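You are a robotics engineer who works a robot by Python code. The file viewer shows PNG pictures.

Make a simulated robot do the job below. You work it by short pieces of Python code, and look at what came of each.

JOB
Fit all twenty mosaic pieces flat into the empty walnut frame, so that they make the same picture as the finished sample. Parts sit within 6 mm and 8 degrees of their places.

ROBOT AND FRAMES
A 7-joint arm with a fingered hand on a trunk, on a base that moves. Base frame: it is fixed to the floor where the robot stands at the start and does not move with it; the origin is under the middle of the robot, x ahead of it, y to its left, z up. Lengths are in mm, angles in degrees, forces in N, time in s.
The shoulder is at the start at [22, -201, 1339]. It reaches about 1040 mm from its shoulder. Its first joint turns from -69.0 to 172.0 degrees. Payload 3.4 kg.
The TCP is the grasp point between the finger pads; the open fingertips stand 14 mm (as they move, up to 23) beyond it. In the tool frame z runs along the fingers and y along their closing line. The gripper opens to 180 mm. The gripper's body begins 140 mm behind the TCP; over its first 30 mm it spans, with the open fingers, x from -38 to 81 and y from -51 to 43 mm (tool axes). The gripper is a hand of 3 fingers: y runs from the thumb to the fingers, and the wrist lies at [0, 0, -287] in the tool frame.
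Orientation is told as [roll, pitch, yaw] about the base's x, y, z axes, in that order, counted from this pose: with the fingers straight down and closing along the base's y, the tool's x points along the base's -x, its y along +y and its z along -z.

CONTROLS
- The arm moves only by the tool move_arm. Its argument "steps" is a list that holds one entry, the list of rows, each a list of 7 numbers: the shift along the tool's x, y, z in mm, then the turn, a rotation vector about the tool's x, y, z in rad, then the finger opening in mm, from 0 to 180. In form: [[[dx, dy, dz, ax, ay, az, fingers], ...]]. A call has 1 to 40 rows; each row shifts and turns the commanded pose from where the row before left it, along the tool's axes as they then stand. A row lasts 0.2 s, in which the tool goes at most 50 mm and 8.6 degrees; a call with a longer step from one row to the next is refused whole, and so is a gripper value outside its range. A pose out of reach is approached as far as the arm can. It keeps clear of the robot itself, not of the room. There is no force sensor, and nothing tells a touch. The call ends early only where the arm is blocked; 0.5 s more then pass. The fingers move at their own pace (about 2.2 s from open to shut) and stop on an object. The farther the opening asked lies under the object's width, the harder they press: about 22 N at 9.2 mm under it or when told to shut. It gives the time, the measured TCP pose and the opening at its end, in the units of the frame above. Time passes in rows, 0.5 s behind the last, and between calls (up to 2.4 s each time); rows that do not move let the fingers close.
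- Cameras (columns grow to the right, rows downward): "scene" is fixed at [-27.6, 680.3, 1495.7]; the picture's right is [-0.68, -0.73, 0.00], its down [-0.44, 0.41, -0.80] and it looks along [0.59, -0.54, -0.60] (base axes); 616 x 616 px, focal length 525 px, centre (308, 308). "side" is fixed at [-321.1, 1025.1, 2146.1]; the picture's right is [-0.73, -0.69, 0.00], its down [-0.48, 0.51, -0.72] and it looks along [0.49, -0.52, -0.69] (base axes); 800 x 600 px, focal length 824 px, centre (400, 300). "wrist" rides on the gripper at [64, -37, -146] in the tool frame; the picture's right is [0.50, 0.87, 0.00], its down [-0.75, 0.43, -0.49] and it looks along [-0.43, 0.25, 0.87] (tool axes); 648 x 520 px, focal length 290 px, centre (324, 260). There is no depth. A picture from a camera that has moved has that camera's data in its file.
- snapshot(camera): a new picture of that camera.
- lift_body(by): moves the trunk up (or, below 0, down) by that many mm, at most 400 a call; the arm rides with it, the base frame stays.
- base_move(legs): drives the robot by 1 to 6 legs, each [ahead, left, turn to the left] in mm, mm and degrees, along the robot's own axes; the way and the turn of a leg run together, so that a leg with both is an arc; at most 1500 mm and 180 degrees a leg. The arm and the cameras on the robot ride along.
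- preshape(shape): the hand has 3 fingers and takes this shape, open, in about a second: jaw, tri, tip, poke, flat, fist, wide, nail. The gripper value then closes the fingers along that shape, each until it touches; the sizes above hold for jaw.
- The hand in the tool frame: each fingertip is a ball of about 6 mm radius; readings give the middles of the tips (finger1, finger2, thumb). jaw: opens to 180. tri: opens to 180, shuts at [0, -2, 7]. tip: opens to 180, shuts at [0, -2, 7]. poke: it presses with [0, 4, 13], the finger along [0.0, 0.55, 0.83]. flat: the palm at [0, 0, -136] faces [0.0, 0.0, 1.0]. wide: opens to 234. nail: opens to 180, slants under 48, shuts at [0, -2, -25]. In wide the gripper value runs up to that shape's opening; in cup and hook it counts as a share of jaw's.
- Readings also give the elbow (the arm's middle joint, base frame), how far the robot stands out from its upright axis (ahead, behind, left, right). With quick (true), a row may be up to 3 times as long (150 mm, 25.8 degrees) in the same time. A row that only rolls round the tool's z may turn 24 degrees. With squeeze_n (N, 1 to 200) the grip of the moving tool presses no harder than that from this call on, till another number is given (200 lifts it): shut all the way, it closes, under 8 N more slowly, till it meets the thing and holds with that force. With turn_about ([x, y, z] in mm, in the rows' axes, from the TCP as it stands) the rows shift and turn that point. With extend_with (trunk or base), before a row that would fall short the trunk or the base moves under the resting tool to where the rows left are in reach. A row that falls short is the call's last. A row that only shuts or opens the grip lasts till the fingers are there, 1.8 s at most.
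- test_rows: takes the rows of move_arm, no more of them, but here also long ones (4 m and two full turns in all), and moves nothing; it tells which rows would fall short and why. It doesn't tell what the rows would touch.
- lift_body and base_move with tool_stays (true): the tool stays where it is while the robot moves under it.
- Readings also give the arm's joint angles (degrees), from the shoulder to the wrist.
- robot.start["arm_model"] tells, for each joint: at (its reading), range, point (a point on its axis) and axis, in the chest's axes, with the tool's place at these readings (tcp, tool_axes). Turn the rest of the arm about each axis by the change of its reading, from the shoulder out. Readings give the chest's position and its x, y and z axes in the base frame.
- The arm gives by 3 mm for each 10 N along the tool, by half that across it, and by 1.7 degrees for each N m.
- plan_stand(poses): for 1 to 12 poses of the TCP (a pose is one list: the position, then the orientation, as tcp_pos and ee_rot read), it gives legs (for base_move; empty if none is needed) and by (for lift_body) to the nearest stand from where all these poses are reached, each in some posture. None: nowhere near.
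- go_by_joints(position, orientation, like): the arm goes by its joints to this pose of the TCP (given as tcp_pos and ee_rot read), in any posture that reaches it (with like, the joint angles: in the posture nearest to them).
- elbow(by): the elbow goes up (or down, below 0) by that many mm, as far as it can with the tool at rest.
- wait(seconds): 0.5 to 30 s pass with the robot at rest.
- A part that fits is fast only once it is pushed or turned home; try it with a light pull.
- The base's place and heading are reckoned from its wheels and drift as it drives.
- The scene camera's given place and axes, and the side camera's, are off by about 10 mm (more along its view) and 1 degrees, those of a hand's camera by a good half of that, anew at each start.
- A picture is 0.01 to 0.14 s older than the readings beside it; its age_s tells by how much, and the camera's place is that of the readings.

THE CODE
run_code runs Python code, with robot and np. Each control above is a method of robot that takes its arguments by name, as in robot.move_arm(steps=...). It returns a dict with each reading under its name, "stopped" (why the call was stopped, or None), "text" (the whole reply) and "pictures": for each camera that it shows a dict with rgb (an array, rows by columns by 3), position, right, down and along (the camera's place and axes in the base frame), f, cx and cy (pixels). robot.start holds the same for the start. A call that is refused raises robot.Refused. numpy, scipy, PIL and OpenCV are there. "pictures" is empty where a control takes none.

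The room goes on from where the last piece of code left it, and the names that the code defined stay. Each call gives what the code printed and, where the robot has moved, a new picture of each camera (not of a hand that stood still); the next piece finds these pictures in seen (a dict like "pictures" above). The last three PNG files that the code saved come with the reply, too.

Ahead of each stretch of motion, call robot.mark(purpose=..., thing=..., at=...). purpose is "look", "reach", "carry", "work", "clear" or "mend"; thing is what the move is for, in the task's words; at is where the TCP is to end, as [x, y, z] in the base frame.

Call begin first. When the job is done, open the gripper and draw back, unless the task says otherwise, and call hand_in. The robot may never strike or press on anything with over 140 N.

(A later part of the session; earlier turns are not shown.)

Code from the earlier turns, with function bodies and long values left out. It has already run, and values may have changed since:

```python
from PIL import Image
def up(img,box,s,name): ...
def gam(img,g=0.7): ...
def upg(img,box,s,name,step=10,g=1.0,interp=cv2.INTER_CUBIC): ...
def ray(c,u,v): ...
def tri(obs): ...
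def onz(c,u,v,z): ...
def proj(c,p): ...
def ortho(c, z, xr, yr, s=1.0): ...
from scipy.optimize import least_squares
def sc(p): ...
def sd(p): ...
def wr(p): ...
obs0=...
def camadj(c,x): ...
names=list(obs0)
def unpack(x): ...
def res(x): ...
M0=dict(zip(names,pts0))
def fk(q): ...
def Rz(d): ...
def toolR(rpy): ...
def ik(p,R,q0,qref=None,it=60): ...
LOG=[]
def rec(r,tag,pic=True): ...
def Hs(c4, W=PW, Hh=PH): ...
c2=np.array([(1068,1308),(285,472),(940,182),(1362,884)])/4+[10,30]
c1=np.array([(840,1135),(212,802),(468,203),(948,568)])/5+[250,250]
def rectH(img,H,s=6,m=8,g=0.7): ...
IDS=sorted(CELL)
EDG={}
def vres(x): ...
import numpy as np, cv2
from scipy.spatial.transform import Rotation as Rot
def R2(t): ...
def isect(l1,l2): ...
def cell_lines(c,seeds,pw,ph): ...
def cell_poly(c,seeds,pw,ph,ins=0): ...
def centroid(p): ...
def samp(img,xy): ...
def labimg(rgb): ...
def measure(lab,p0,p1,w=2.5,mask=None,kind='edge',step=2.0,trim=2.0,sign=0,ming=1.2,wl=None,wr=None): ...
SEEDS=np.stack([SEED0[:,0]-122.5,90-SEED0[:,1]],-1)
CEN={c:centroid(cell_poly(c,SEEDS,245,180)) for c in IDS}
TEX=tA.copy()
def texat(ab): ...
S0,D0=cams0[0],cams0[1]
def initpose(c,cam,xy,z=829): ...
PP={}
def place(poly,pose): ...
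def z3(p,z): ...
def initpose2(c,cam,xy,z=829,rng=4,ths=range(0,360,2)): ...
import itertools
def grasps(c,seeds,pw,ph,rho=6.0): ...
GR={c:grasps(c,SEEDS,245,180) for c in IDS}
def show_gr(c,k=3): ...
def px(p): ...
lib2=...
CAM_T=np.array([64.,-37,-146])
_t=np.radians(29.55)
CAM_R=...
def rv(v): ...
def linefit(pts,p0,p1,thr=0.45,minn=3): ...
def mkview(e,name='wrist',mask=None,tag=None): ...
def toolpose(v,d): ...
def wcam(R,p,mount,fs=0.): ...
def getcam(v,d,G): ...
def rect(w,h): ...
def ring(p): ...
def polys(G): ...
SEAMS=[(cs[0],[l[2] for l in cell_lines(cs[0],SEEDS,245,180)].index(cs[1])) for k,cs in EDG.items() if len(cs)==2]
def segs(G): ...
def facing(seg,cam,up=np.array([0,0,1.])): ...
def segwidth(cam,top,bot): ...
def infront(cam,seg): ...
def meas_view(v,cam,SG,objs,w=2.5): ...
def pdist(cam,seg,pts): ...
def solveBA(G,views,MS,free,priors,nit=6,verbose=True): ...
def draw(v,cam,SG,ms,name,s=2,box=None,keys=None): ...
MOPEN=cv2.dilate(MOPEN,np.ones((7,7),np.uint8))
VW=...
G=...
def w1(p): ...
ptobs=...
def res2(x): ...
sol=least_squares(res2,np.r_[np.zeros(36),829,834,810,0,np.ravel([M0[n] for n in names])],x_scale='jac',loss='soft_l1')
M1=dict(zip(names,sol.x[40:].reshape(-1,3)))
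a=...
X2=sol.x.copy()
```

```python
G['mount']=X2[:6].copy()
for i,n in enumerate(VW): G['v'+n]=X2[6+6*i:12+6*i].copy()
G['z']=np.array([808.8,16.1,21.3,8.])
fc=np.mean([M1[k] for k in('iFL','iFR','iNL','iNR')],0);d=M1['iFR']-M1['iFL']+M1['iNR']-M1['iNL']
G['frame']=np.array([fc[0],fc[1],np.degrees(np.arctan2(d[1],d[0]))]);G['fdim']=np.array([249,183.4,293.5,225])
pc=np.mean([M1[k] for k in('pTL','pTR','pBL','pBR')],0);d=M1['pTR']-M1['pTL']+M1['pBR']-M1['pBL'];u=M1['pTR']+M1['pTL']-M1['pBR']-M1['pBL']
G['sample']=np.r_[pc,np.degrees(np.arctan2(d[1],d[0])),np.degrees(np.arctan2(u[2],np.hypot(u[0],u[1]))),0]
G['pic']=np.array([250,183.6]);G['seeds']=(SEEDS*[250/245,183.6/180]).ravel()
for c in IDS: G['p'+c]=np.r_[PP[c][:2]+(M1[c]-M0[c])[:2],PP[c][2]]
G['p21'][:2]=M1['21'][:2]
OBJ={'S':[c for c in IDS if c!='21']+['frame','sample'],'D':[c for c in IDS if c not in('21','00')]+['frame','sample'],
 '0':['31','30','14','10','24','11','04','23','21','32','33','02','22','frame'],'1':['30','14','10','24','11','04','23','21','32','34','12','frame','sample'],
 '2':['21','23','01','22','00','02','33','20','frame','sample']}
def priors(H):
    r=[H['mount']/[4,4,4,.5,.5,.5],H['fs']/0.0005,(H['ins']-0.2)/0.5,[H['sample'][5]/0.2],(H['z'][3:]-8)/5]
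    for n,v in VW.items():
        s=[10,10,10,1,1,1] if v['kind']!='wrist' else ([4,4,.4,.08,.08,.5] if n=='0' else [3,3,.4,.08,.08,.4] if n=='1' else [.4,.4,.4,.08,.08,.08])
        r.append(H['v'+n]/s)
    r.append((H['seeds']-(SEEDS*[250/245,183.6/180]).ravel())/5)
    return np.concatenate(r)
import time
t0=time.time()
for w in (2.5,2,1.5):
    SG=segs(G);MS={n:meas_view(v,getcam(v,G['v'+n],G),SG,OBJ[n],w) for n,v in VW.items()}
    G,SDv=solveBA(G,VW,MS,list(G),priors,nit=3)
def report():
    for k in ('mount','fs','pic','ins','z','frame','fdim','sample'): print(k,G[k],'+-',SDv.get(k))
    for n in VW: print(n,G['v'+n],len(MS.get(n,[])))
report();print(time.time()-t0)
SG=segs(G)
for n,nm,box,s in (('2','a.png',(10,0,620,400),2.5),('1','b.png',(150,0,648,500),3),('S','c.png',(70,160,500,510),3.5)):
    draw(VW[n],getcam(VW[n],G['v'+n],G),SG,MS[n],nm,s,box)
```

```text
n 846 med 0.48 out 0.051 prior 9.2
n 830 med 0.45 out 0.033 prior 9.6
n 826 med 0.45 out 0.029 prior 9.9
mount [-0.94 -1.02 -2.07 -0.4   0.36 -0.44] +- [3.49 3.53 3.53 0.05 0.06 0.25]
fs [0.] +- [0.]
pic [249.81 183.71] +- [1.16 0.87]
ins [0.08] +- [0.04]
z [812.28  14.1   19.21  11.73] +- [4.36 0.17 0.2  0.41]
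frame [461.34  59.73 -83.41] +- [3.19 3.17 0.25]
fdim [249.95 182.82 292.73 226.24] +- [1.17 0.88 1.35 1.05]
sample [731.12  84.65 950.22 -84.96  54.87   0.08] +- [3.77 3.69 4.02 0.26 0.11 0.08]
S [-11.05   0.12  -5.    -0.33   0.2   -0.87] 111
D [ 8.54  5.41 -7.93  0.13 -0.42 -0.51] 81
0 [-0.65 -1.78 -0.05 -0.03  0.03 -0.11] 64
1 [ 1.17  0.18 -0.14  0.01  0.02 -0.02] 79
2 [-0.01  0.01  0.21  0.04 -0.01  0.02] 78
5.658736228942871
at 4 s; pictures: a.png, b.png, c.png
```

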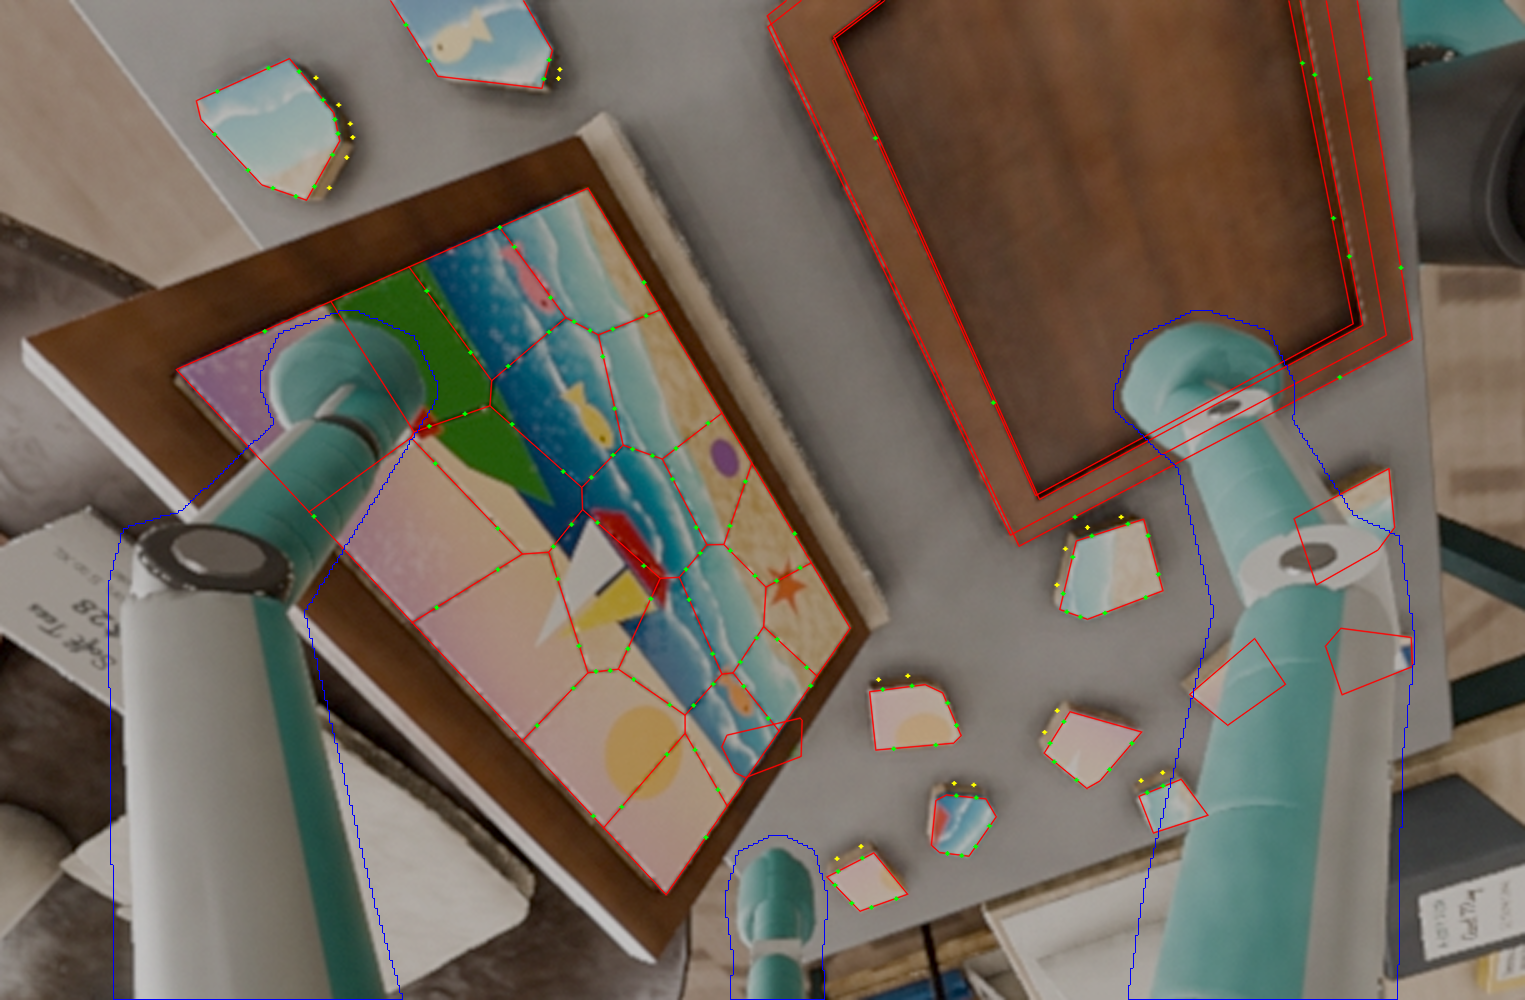

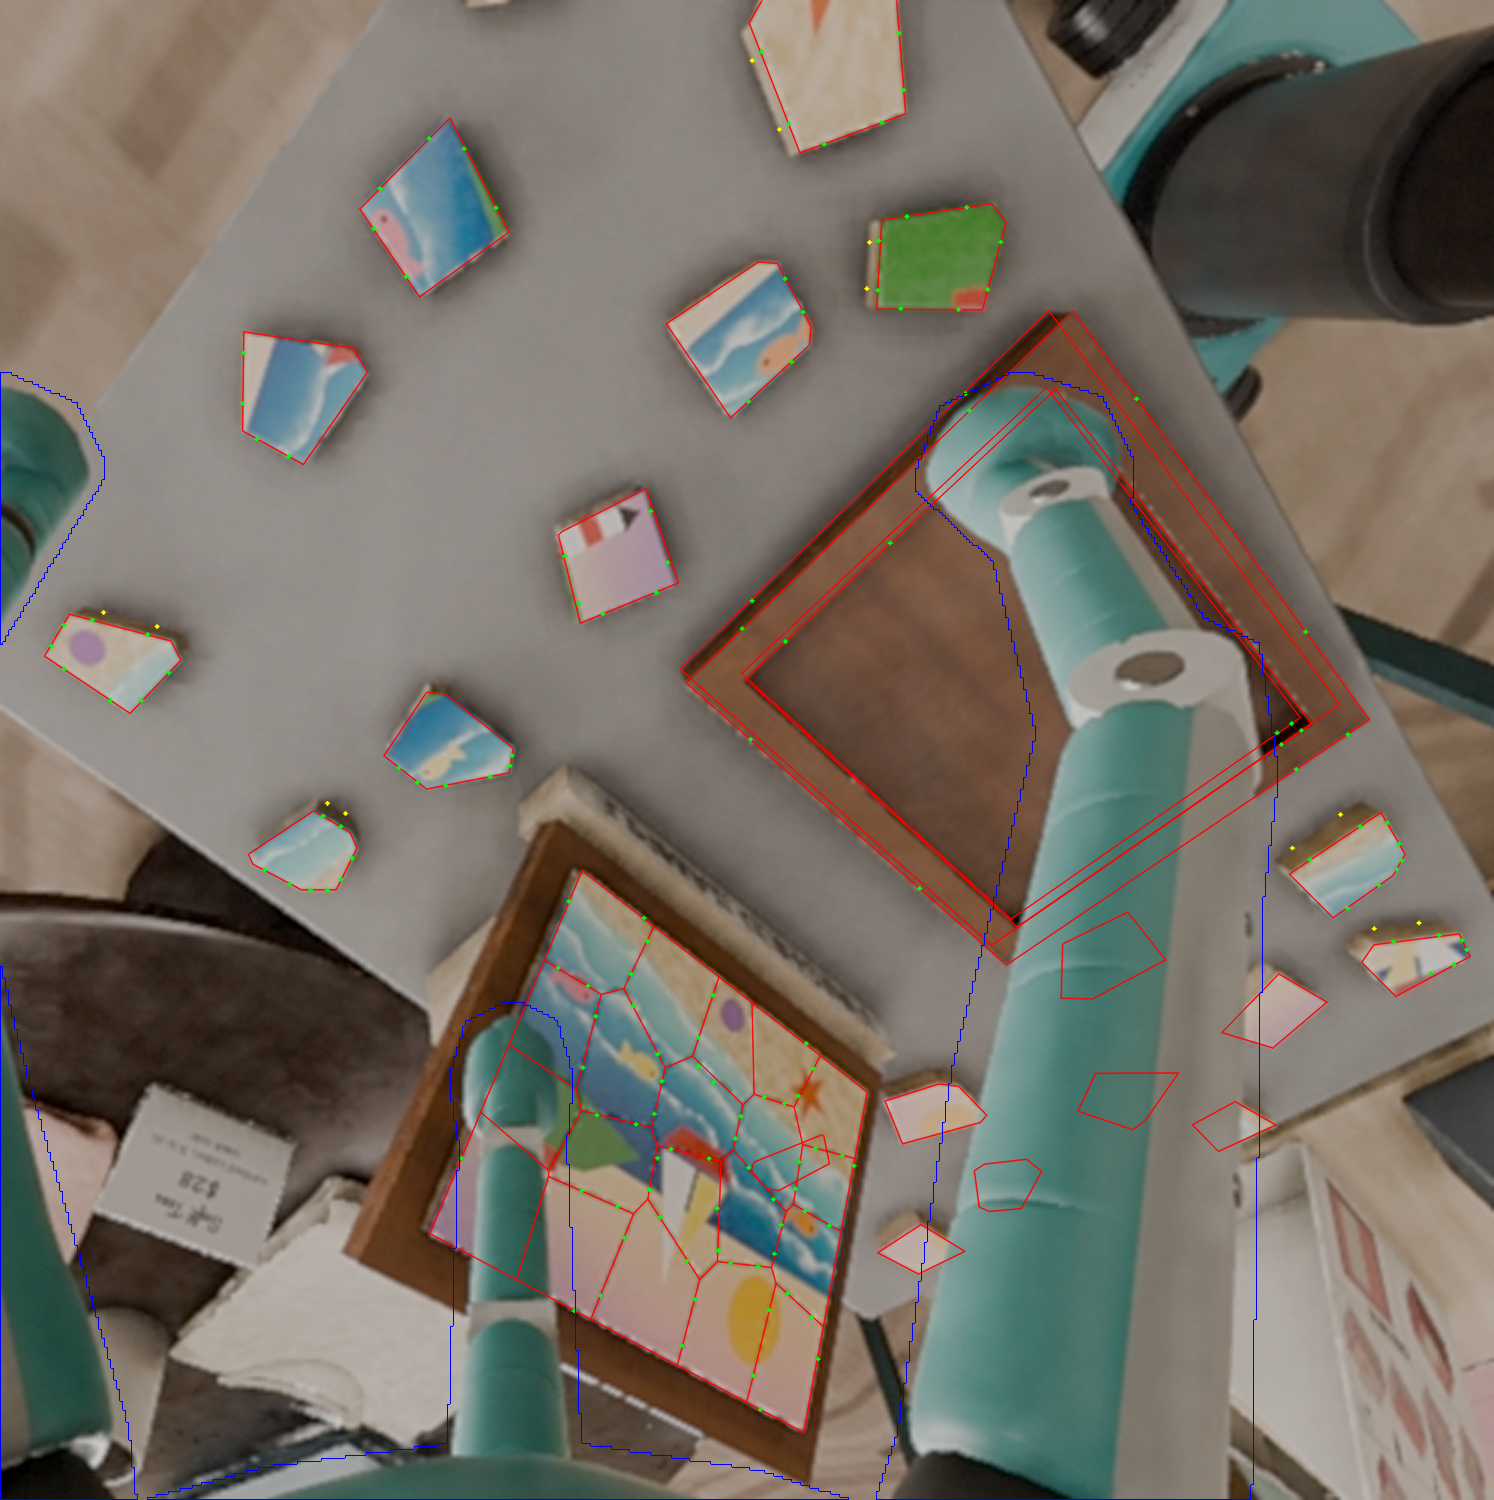

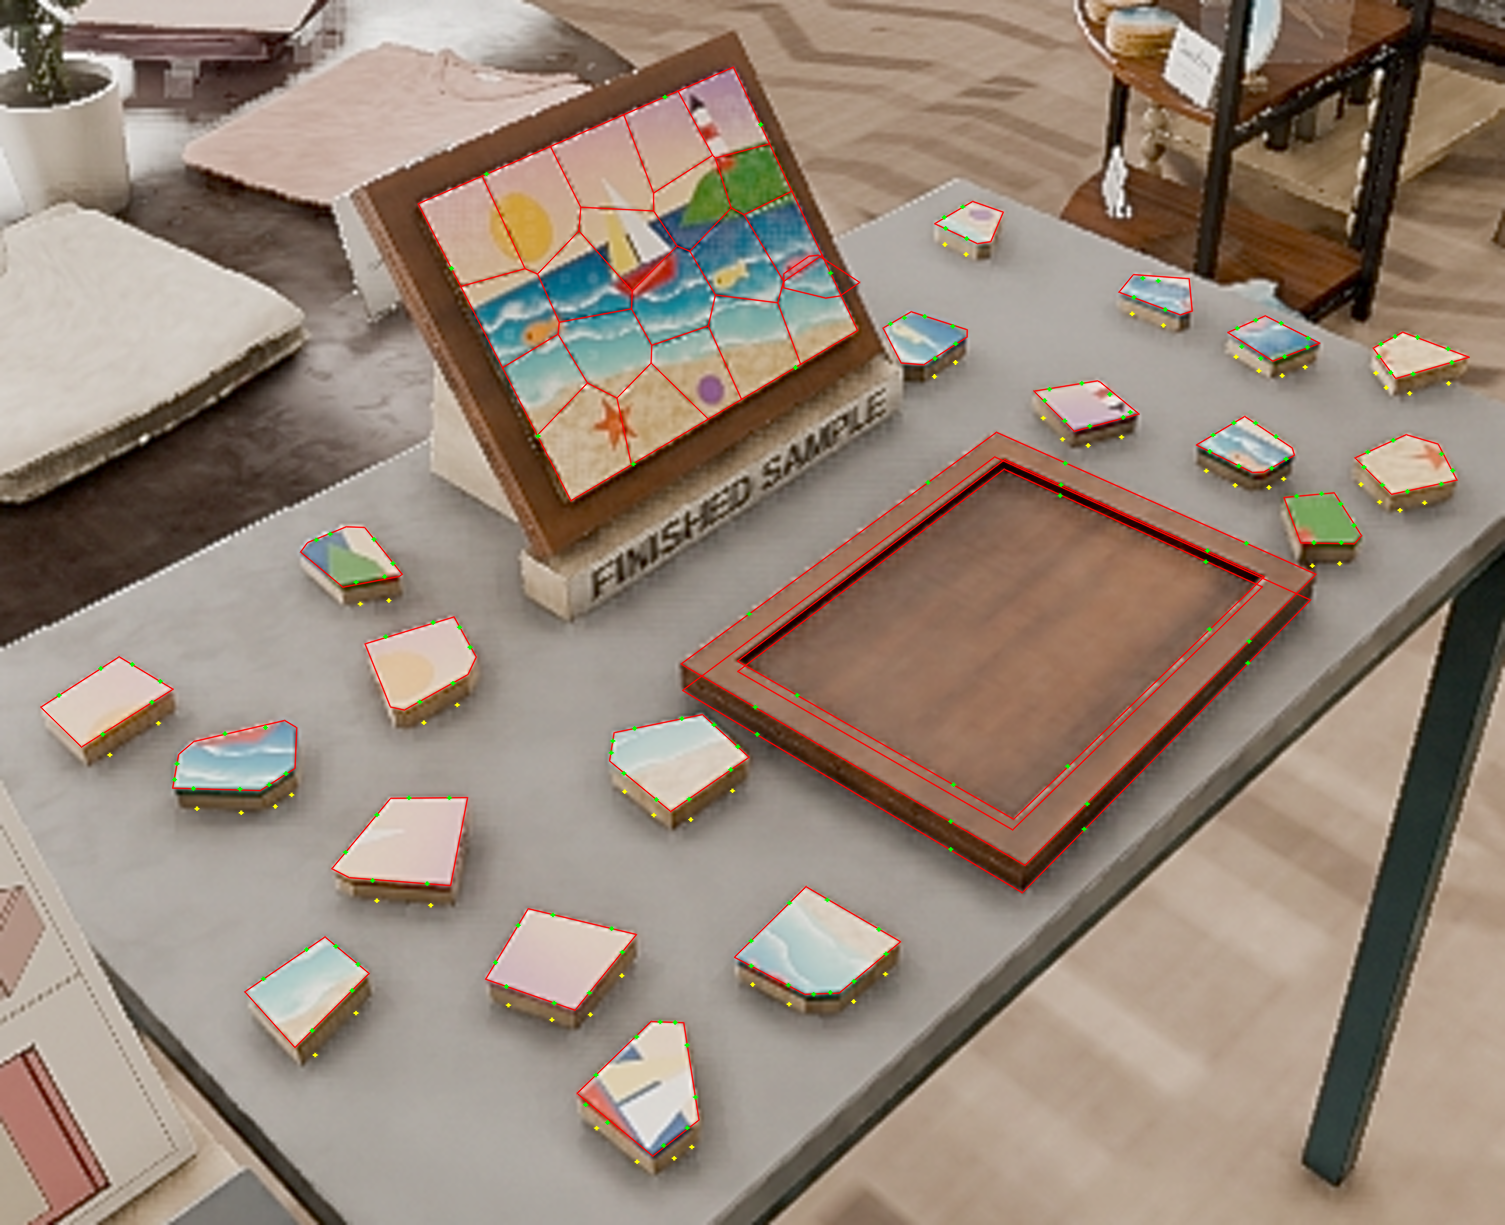

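```python
lib3 = r'''
from scipy.interpolate import PchipInterpolator
def plan(p0,R_0,gap0,wps,v=42.,w=8.0,ease=True,nmin=1):
    """wps: (x,y,z,yaw,gap); yaw is continuous from the yaw now. Gives rows in tool axes along a smooth path."""
    y0=CUR['yaw'];K=np.array([[*p0,y0,gap0]]+[list(k) for k in wps],float)
    seg=np.maximum(np.maximum(np.linalg.norm(np.diff(K[:,:3],axis=0),axis=1)/v,np.abs(np.diff(K[:,3]))/w),1e-3)
    u=np.r_[0,np.cumsum(seg)];f=PchipInterpolator(u,K) if len(K)>2 else (lambda t:K[0]+(K[1]-K[0])*(np.asarray(t)/u[-1])[:,None])
    uu=np.linspace(0,u[-1],600);Q=f(uu)
    ds=np.maximum(np.linalg.norm(np.diff(Q[:,:3],axis=0),axis=1)/v,np.abs(np.diff(Q[:,3]))/w)+1e-9;s=np.r_[0,np.cumsum(ds)]
    n=max(nmin,int(np.ceil(s[-1]+(1.3 if ease and s[-1]>0.6 else 0))))
    wt=np.ones(n)
    if ease and n>=3: wt[0]=.5;wt[-1]=.35
    if ease and n>=6: wt[1]=.9;wt[-2]=.8
    while s[-1]*wt.max()/wt.sum()>1.04: wt=np.insert(wt,len(wt)//2,1.)
    tt=np.cumsum(wt)/wt.sum();Q=f(np.interp(tt*s[-1],s,uu))
    tilt0=Rot.from_matrix(R_0@toolR([0,0,y0]).T).as_rotvec();rows=[];p,R=np.array(p0,float),R_0
    for q,t in zip(Q,tt):
        Rn=Rot.from_rotvec(tilt0*(1-t)).as_matrix()@toolR([0,0,q[3]])
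        rows.append([float(x) for x in (*(R.T@(q[:3]-p)),*Rot.from_matrix(R.T@Rn).as_rotvec(),min(180,max(0,q[4])))]);p,R=q[:3],Rn
    return rows,p,R,Q
def go(wps,tag,v=42.,w=8.0,test=False,nmin=1,extra=None,**kw):
    rows,p,R,Q=plan(CUR['p'],CUR['R'],CUR['gap'],wps,v,w,nmin=nmin)
    if extra: rows=rows+[[0,0,0,0,0,0,float(g)] for g in extra]
    if test:
        r=robot.test_rows(steps=[rows]);print(len(rows),'rows:',r['text']);return Q
    r=robot.move_arm(steps=[rows],**kw);e=rec(r,tag)
    CUR.update(p=p,R=R,yaw=float(Q[-1,3]),gap=rows[-1][6]);e['cmd']=dict(CUR)
    print('   rows',len(rows),'cmd',p,round(CUR['yaw'],2),'err',np.array(r['tcp_pos'])-p,'tips',r['fingertips'],'chest z',r['chest position'][2])
    if r['stopped']: print(r['text'])
    return e
'''
open('lib3.py','w').write(lib3); exec(lib3)
CUR=dict(p=VW['2']['p'].copy(),R=VW['2']['R'].copy(),yaw=34.9,gap=180.)
Q=go([(490,60,965,60,180),(372,292,890,113,80)],'t',test=True);print(Q)
```

```text
14 rows: every row is in reach
fingertips at the last pose, as now bent (base frame): [[359.0, 197.0, 884.0], [295.0, 350.0, 884.0], [460.0, 329.0, 884.0]]
[[ 638.3    72.14 1087.65   36.38  180.  ]
 [ 610.92   67.26 1063.85   39.38  180.  ]
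 [ 580.24   63.46 1037.41   43.28  180.  ]
 [ 549.21   61.16 1011.2    47.94  180.  ]
 [ 517.62   60.15  985.6    53.69  180.  ]
 [ 485.99   60.22  962.2    61.06  179.9 ]
 [ 459.36   72.72  943.51   68.81  174.35]
 [ 436.86   98.76  927.82   76.55  162.87]
 [ 418.19  132.43  915.17   84.14  148.15]
 [ 403.23  169.    905.58   91.32  132.29]
 [ 391.03  207.13  898.43   98.26  115.9 ]
 [ 381.07  246.24  893.38  105.12   99.25]
 [ 374.5   278.    890.76  110.59   85.86]
 [ 372.    292.    890.    113.     80.  ]]
at 4 s; pictures: scene, wrist, side
```

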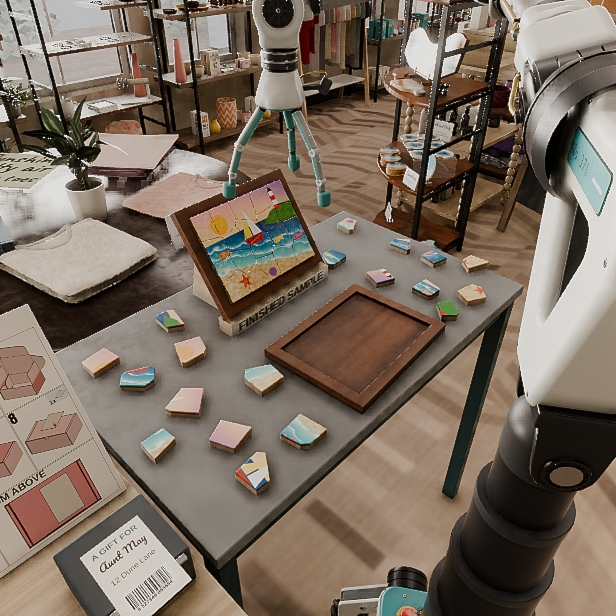

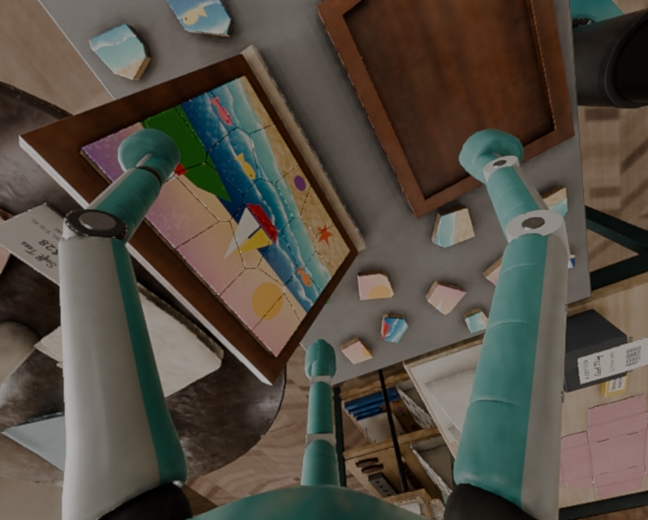

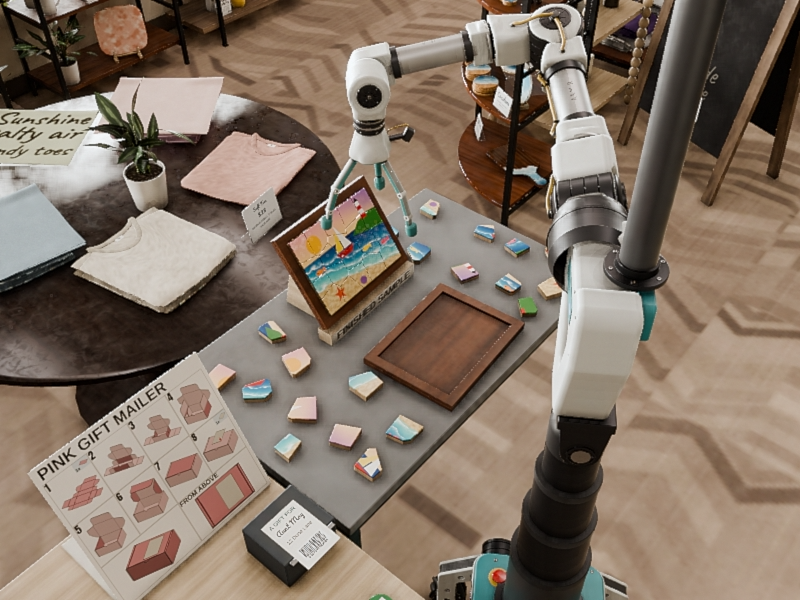

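```python
robot.mark(purpose='reach',thing='mosaic piece for the bottom right corner',at=[372,292,832])
e=go([(490,60,965,60,180)],'over frame')
upg(e['pics']['wrist']['rgb'],(130,0,560,330),3.5,'a.png',g=0.6)
```

```text
3 over frame t 6.0 pos [489.6, 58.2, 965.0] rot [0.0, 0.1, 60.0] gap 179.7 stopped None q [6.9, 103.8, -30.3, 128.8, -94.1, 63.4, 100.1]
   rows 7 cmd [490.  60. 965.] 60.0 err [-0.4 -1.8  0. ] tips [[83.2, 48.6, 6.1], [-83.3, 48.1, 7.4], [0.0, -94.9, 6.7]] chest z 1340.5
at 6 s; pictures: scene, wrist, side, a.png
```

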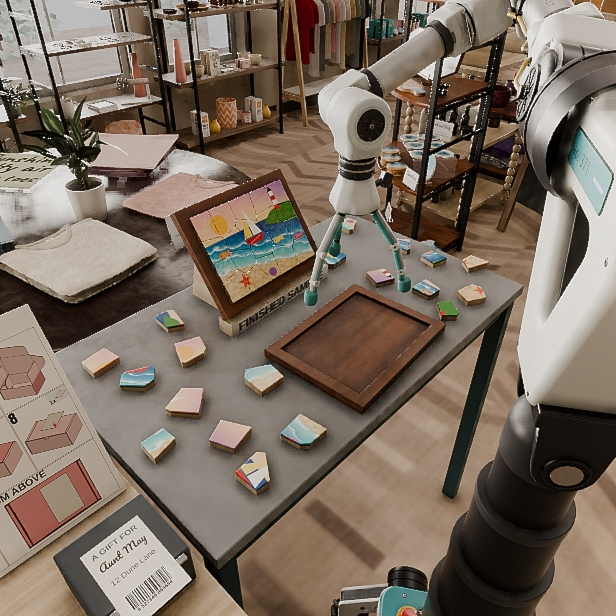

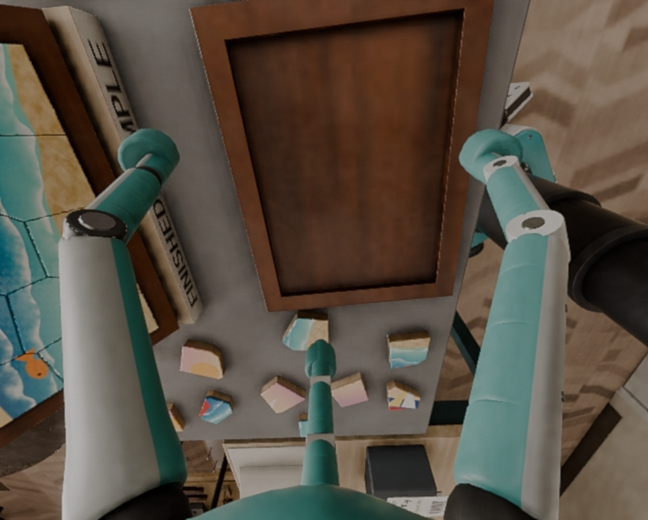

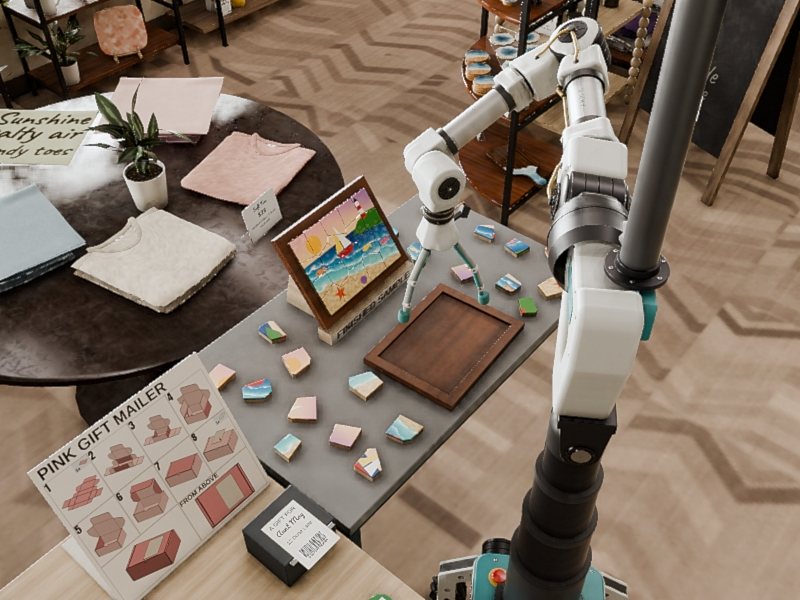

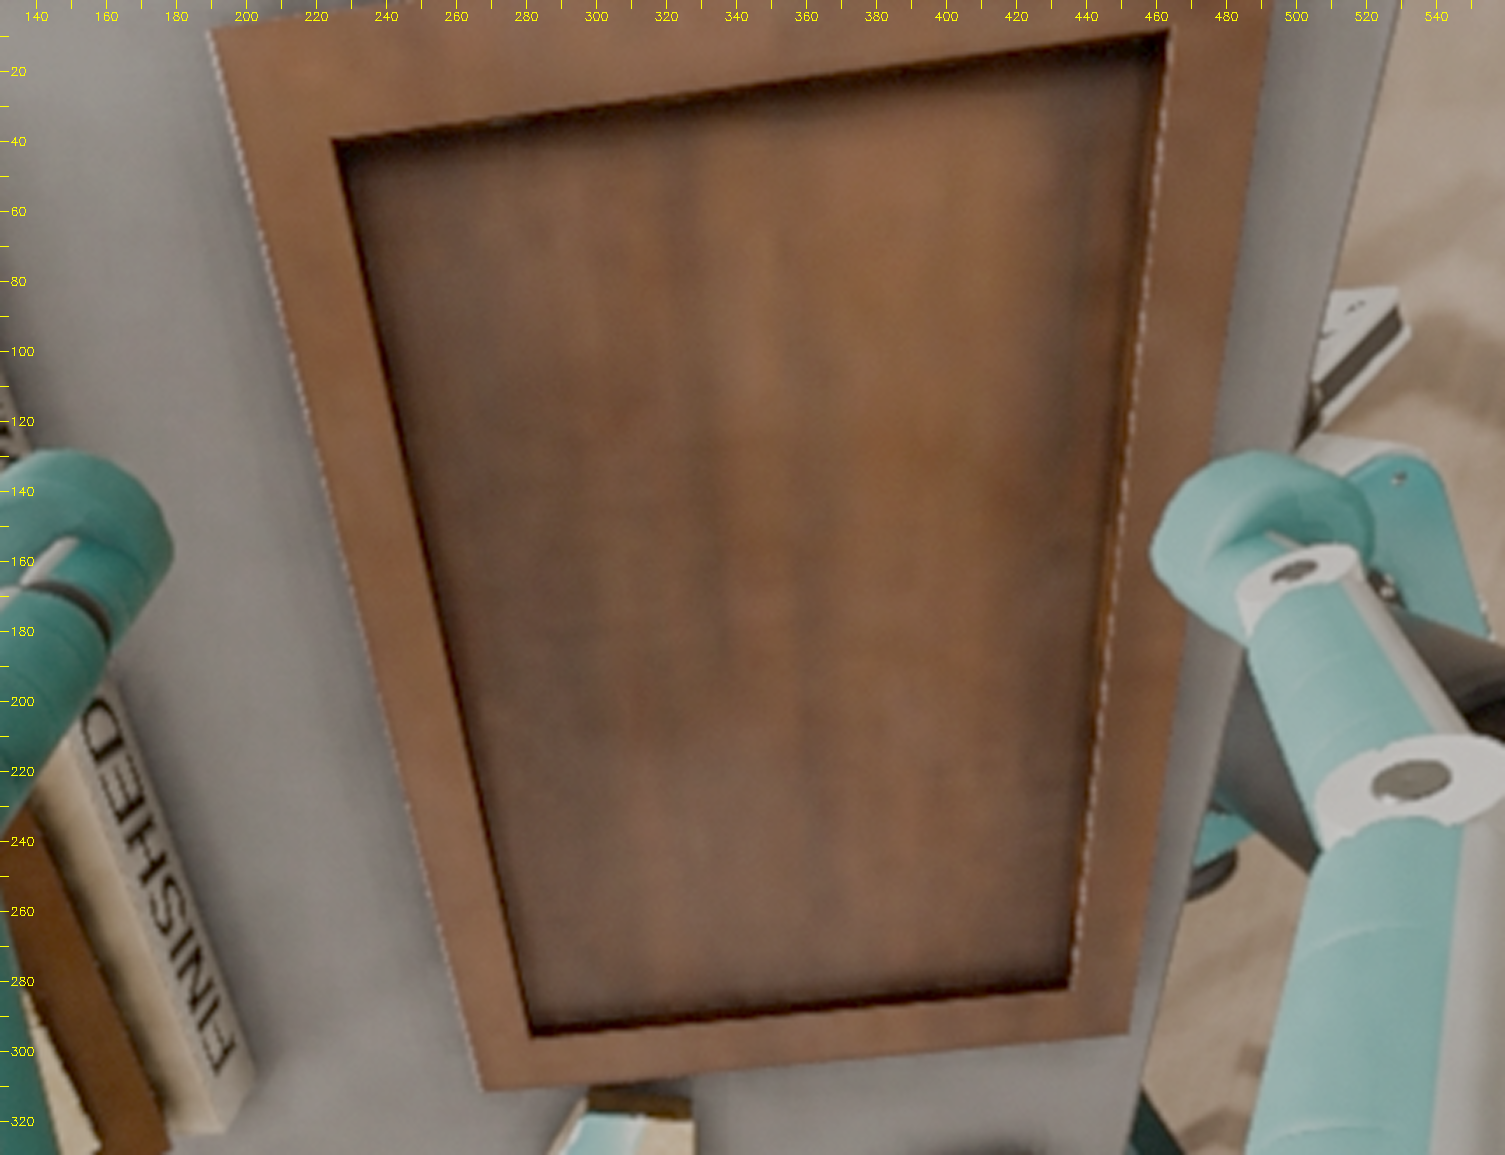

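```python
def addview(n,e,mask,objs,name='wrist'):
    VW[n]=mkview(e,name,mask=mask);G['v'+n]=np.zeros(6);OBJ[n]=objs
def fitview(n,ws=(6,4,2.5)):
    global G
    for w in ws:
        SG=segs(G);ms={n:meas_view(VW[n],getcam(VW[n],G['v'+n],G),SG,OBJ[n],w)}
        G,_=solveBA(G,VW,ms,['v'+n],lambda H:H['v'+n]/[3,3,3,.5,.5,.5],nit=2,verbose=False)
    print(n,G['v'+n])
def fullBA(ws=(2,1.5),free=None):
    global G,SDv,MS,SG
    for w in ws:
        SG=segs(G);MS={n:meas_view(v,getcam(v,G['v'+n],G),SG,OBJ[n],w) for n,v in VW.items()}
        G,SDv=solveBA(G,VW,MS,free or list(G),priors,nit=3)
    SG=segs(G);report()
addview('3',LOG[3],MOPEN,['frame','sample','33','01','22','02','03','34','12'])
print(VW['3']['pc']-VW['3']['pr'])
fitview('3');fullBA()
draw(VW['3'],getcam(VW['3'],G['v3'],G),SG,MS['3'],'a.png',3,(0,0,520,440))
upg(LOG[3]['pics']['wrist']['rgb'],(0,20,130,230),6,'b.png',g=0.7)
upg(LOG[3]['pics']['wrist']['rgb'],(260,300,440,420),8,'c.png',g=0.6)
```

```text
[-0.12 -0.34  1.02]
3 [ 1.33 -0.87  0.32  0.17 -0.    0.1 ]
n 936 med 0.45 out 0.025 prior 13.8
n 940 med 0.45 out 0.027 prior 13.7
mount [ 1.43 -1.87 -1.75 -0.41  0.33 -0.34] +- [1.35 1.39 3.5  0.04 0.05 0.2 ]
fs [0.] +- [0.]
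pic [249.98 183.98] +- [0.65 0.49]
ins [0.05] +- [0.03]
z [811.47  13.97  19.14  11.75] +- [3.74 0.14 0.17 0.36]
frame [459.81  58.16 -83.59] +- [1.52 1.41 0.19]
fdim [250.19 183.29 293.34 226.64] +- [0.68 0.51 0.77 0.6 ]
sample [730.05  82.57 949.38 -85.09  54.86   0.07] +- [1.65 1.6  3.63 0.21 0.1  0.07]
S [-11.64   0.56  -4.53  -0.32   0.22  -1.01] 109
D [ 8.4   6.79 -6.42  0.14 -0.41 -0.65] 81
0 [-1.45 -3.13 -0.06 -0.04  0.06 -0.15] 62
1 [ 0.86 -0.56 -0.21 -0.02  0.04 -0.05] 79
2 [-0.04  0.09  0.17  0.    0.01 -0.03] 78
3 [ 0.05 -0.06  0.11  0.11 -0.01  0.05] 61
at 6 s; pictures: a.png, b.png, c.png
```

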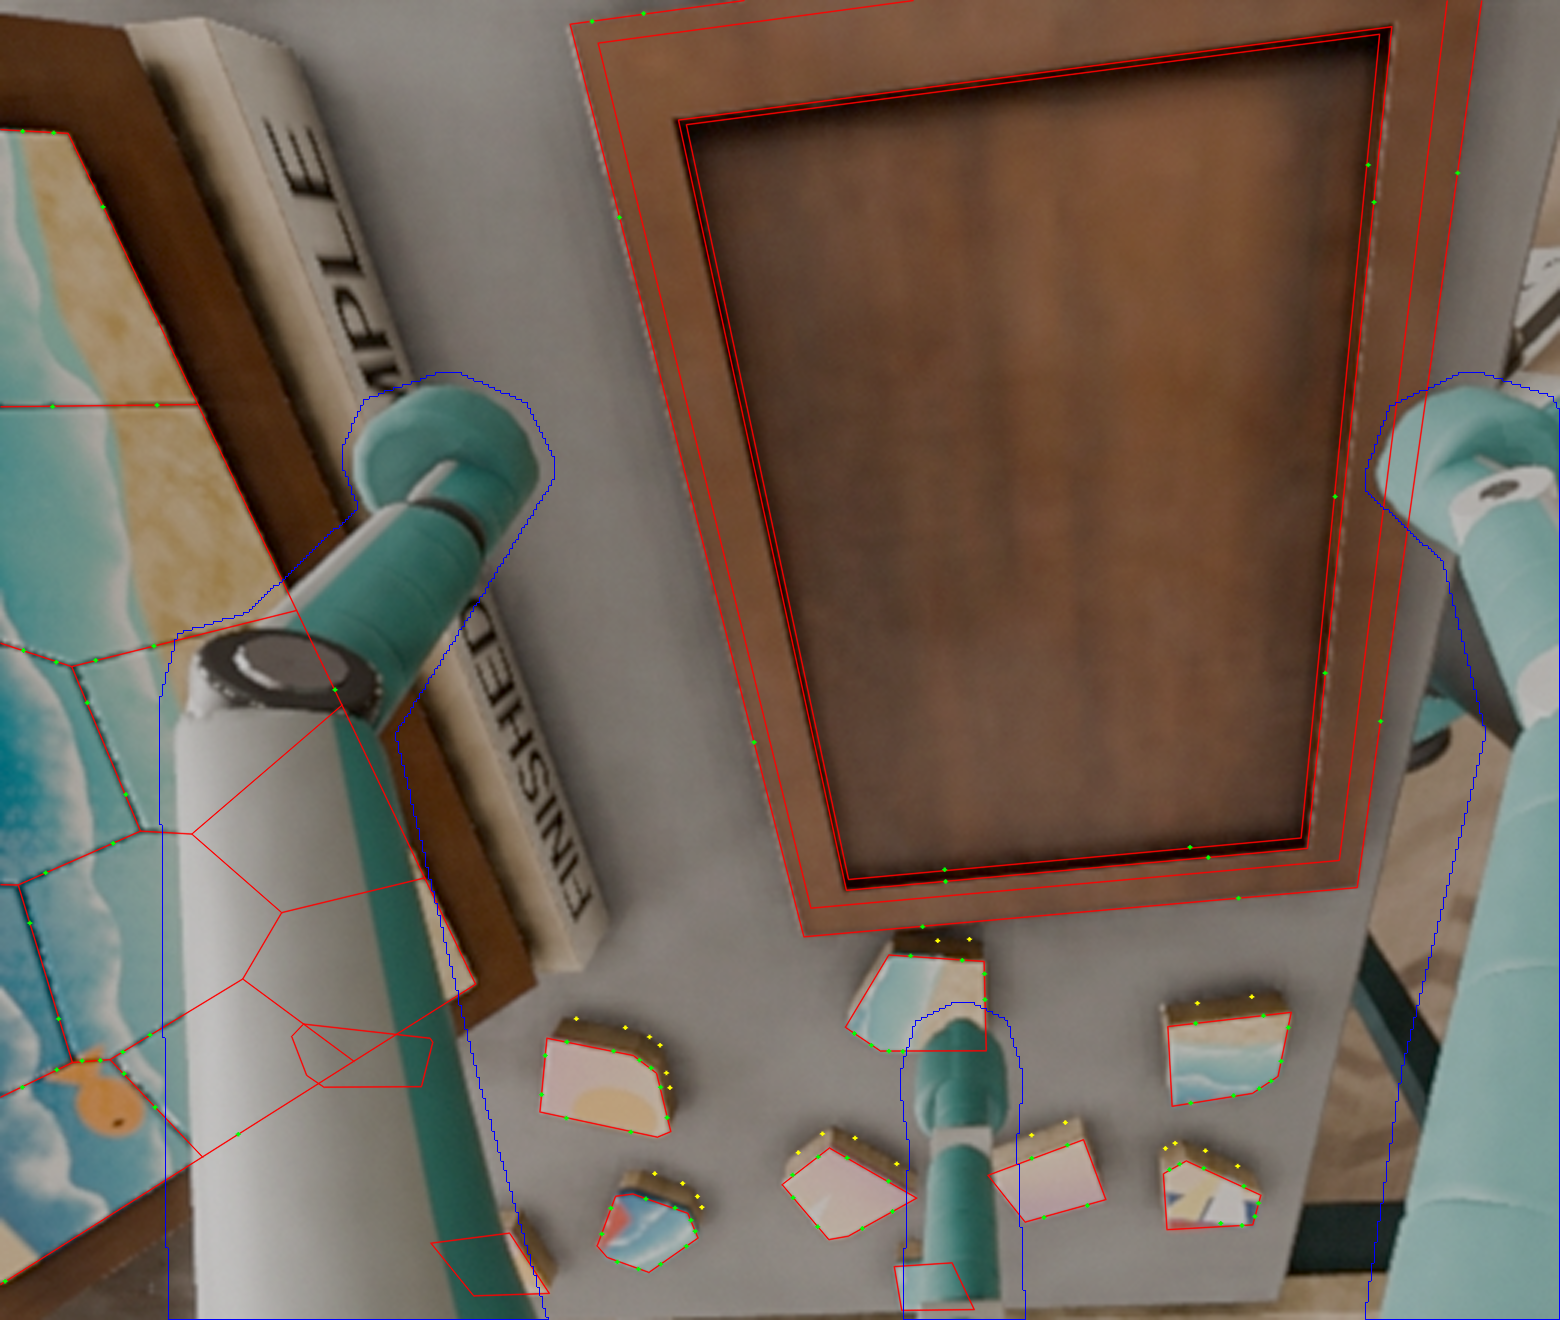

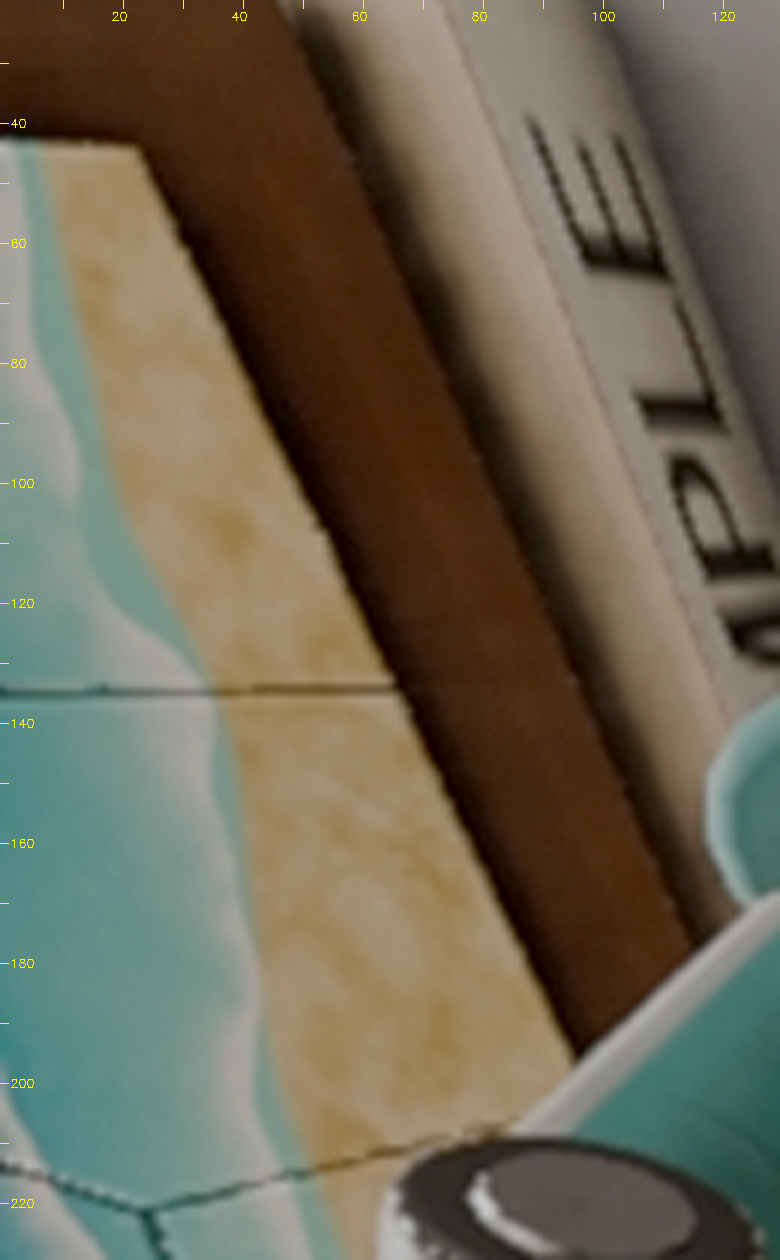

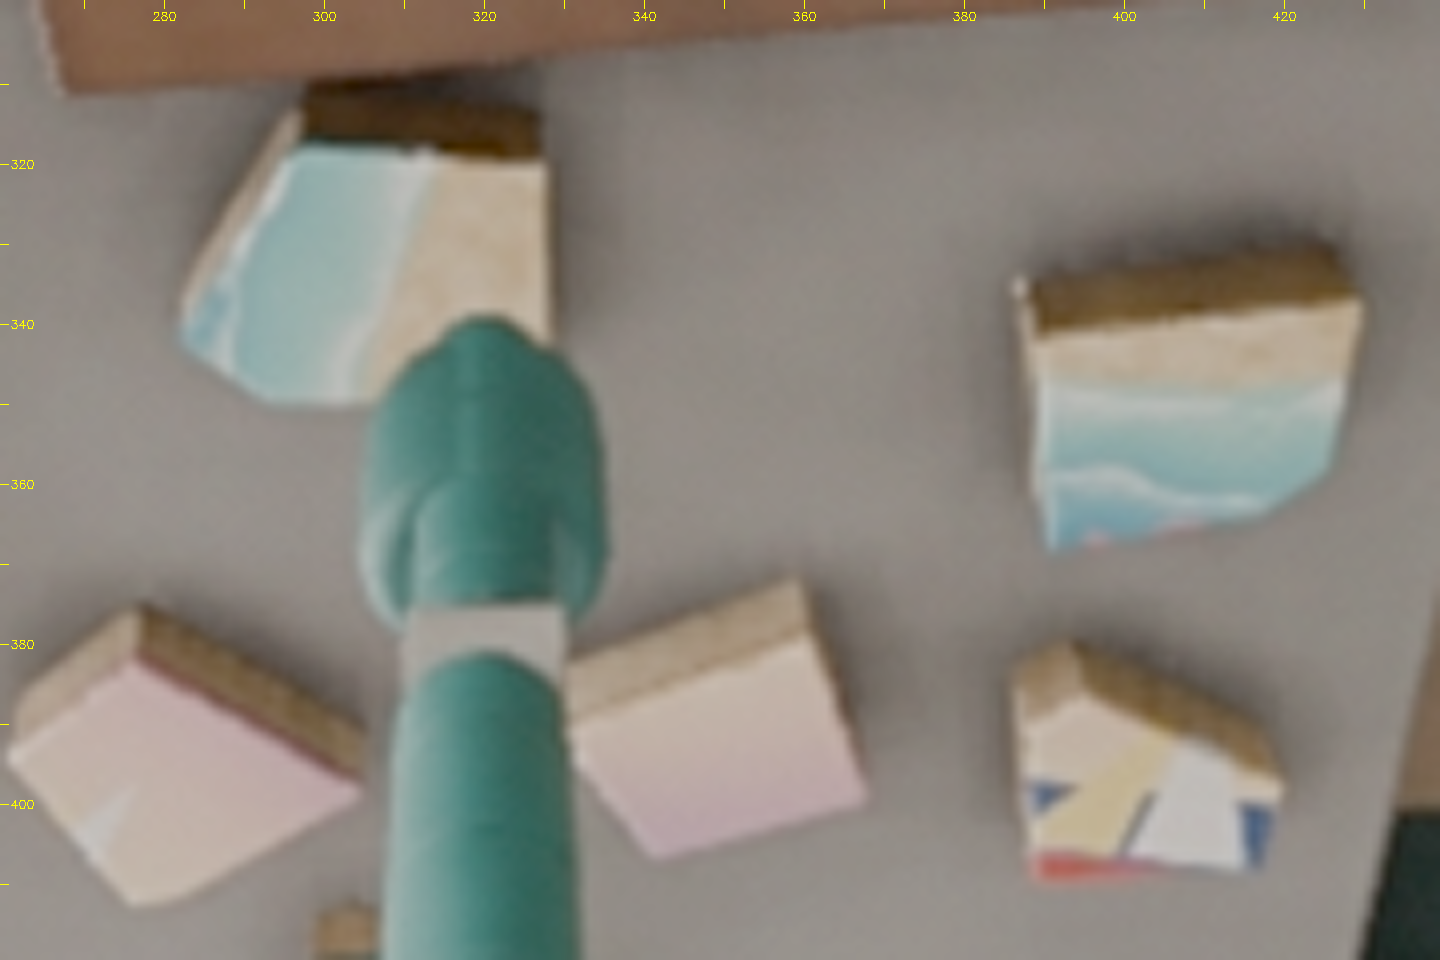

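```python
def regrasp():
    global GR
    GR={c:grasps(c,G['seeds'].reshape(-1,2),*G['pic']) for c in IDS}
regrasp()
for c in ('34',): show_gr(c)
g=GR['34'][0];pp=G['p34'];ctr=place(g['c'][None],pp)[0];print(pp,ctr,(g['phi']+pp[2]-270+np.array([0,120,240]))%360)
e=go([(430,160,905,88,120),(ctr[0],ctr[1],872,113,76)],'above 34')
upg(e['pics']['wrist']['rgb'],(130,60,520,420),4,'a.png',g=0.6)
```

```text
34 score 21 phi 14 r 33.0 mg 6.5 need 2 [ 1.4  -0.38] [14.    4.57 16.  ]
34 score 45 phi 1 r 33.8 mg 4.0 need 17 [-0.37 -2.54] [ 1.    8.43 29.  ]
[365.45 294.74   8.96] [366.9  294.58] [112.96 232.96 352.96]
4 above 34 t 9.1 pos [367.2, 292.2, 873.4] rot [0.0, -0.2, 112.9] gap 75.9 stopped None q [34.1, 43.1, -55.6, 125.5, -126.9, 103.0, 77.5]
   rows 9 cmd [366.9  294.58 872.  ] 113.0 err [ 0.3  -2.38  1.4 ] tips [[38.0, 21.8, 7.4], [-37.9, 21.4, 6.8], [-0.1, -43.9, 6.9]] chest z 1337.8
at 9 s; pictures: scene, wrist, side, a.png
```

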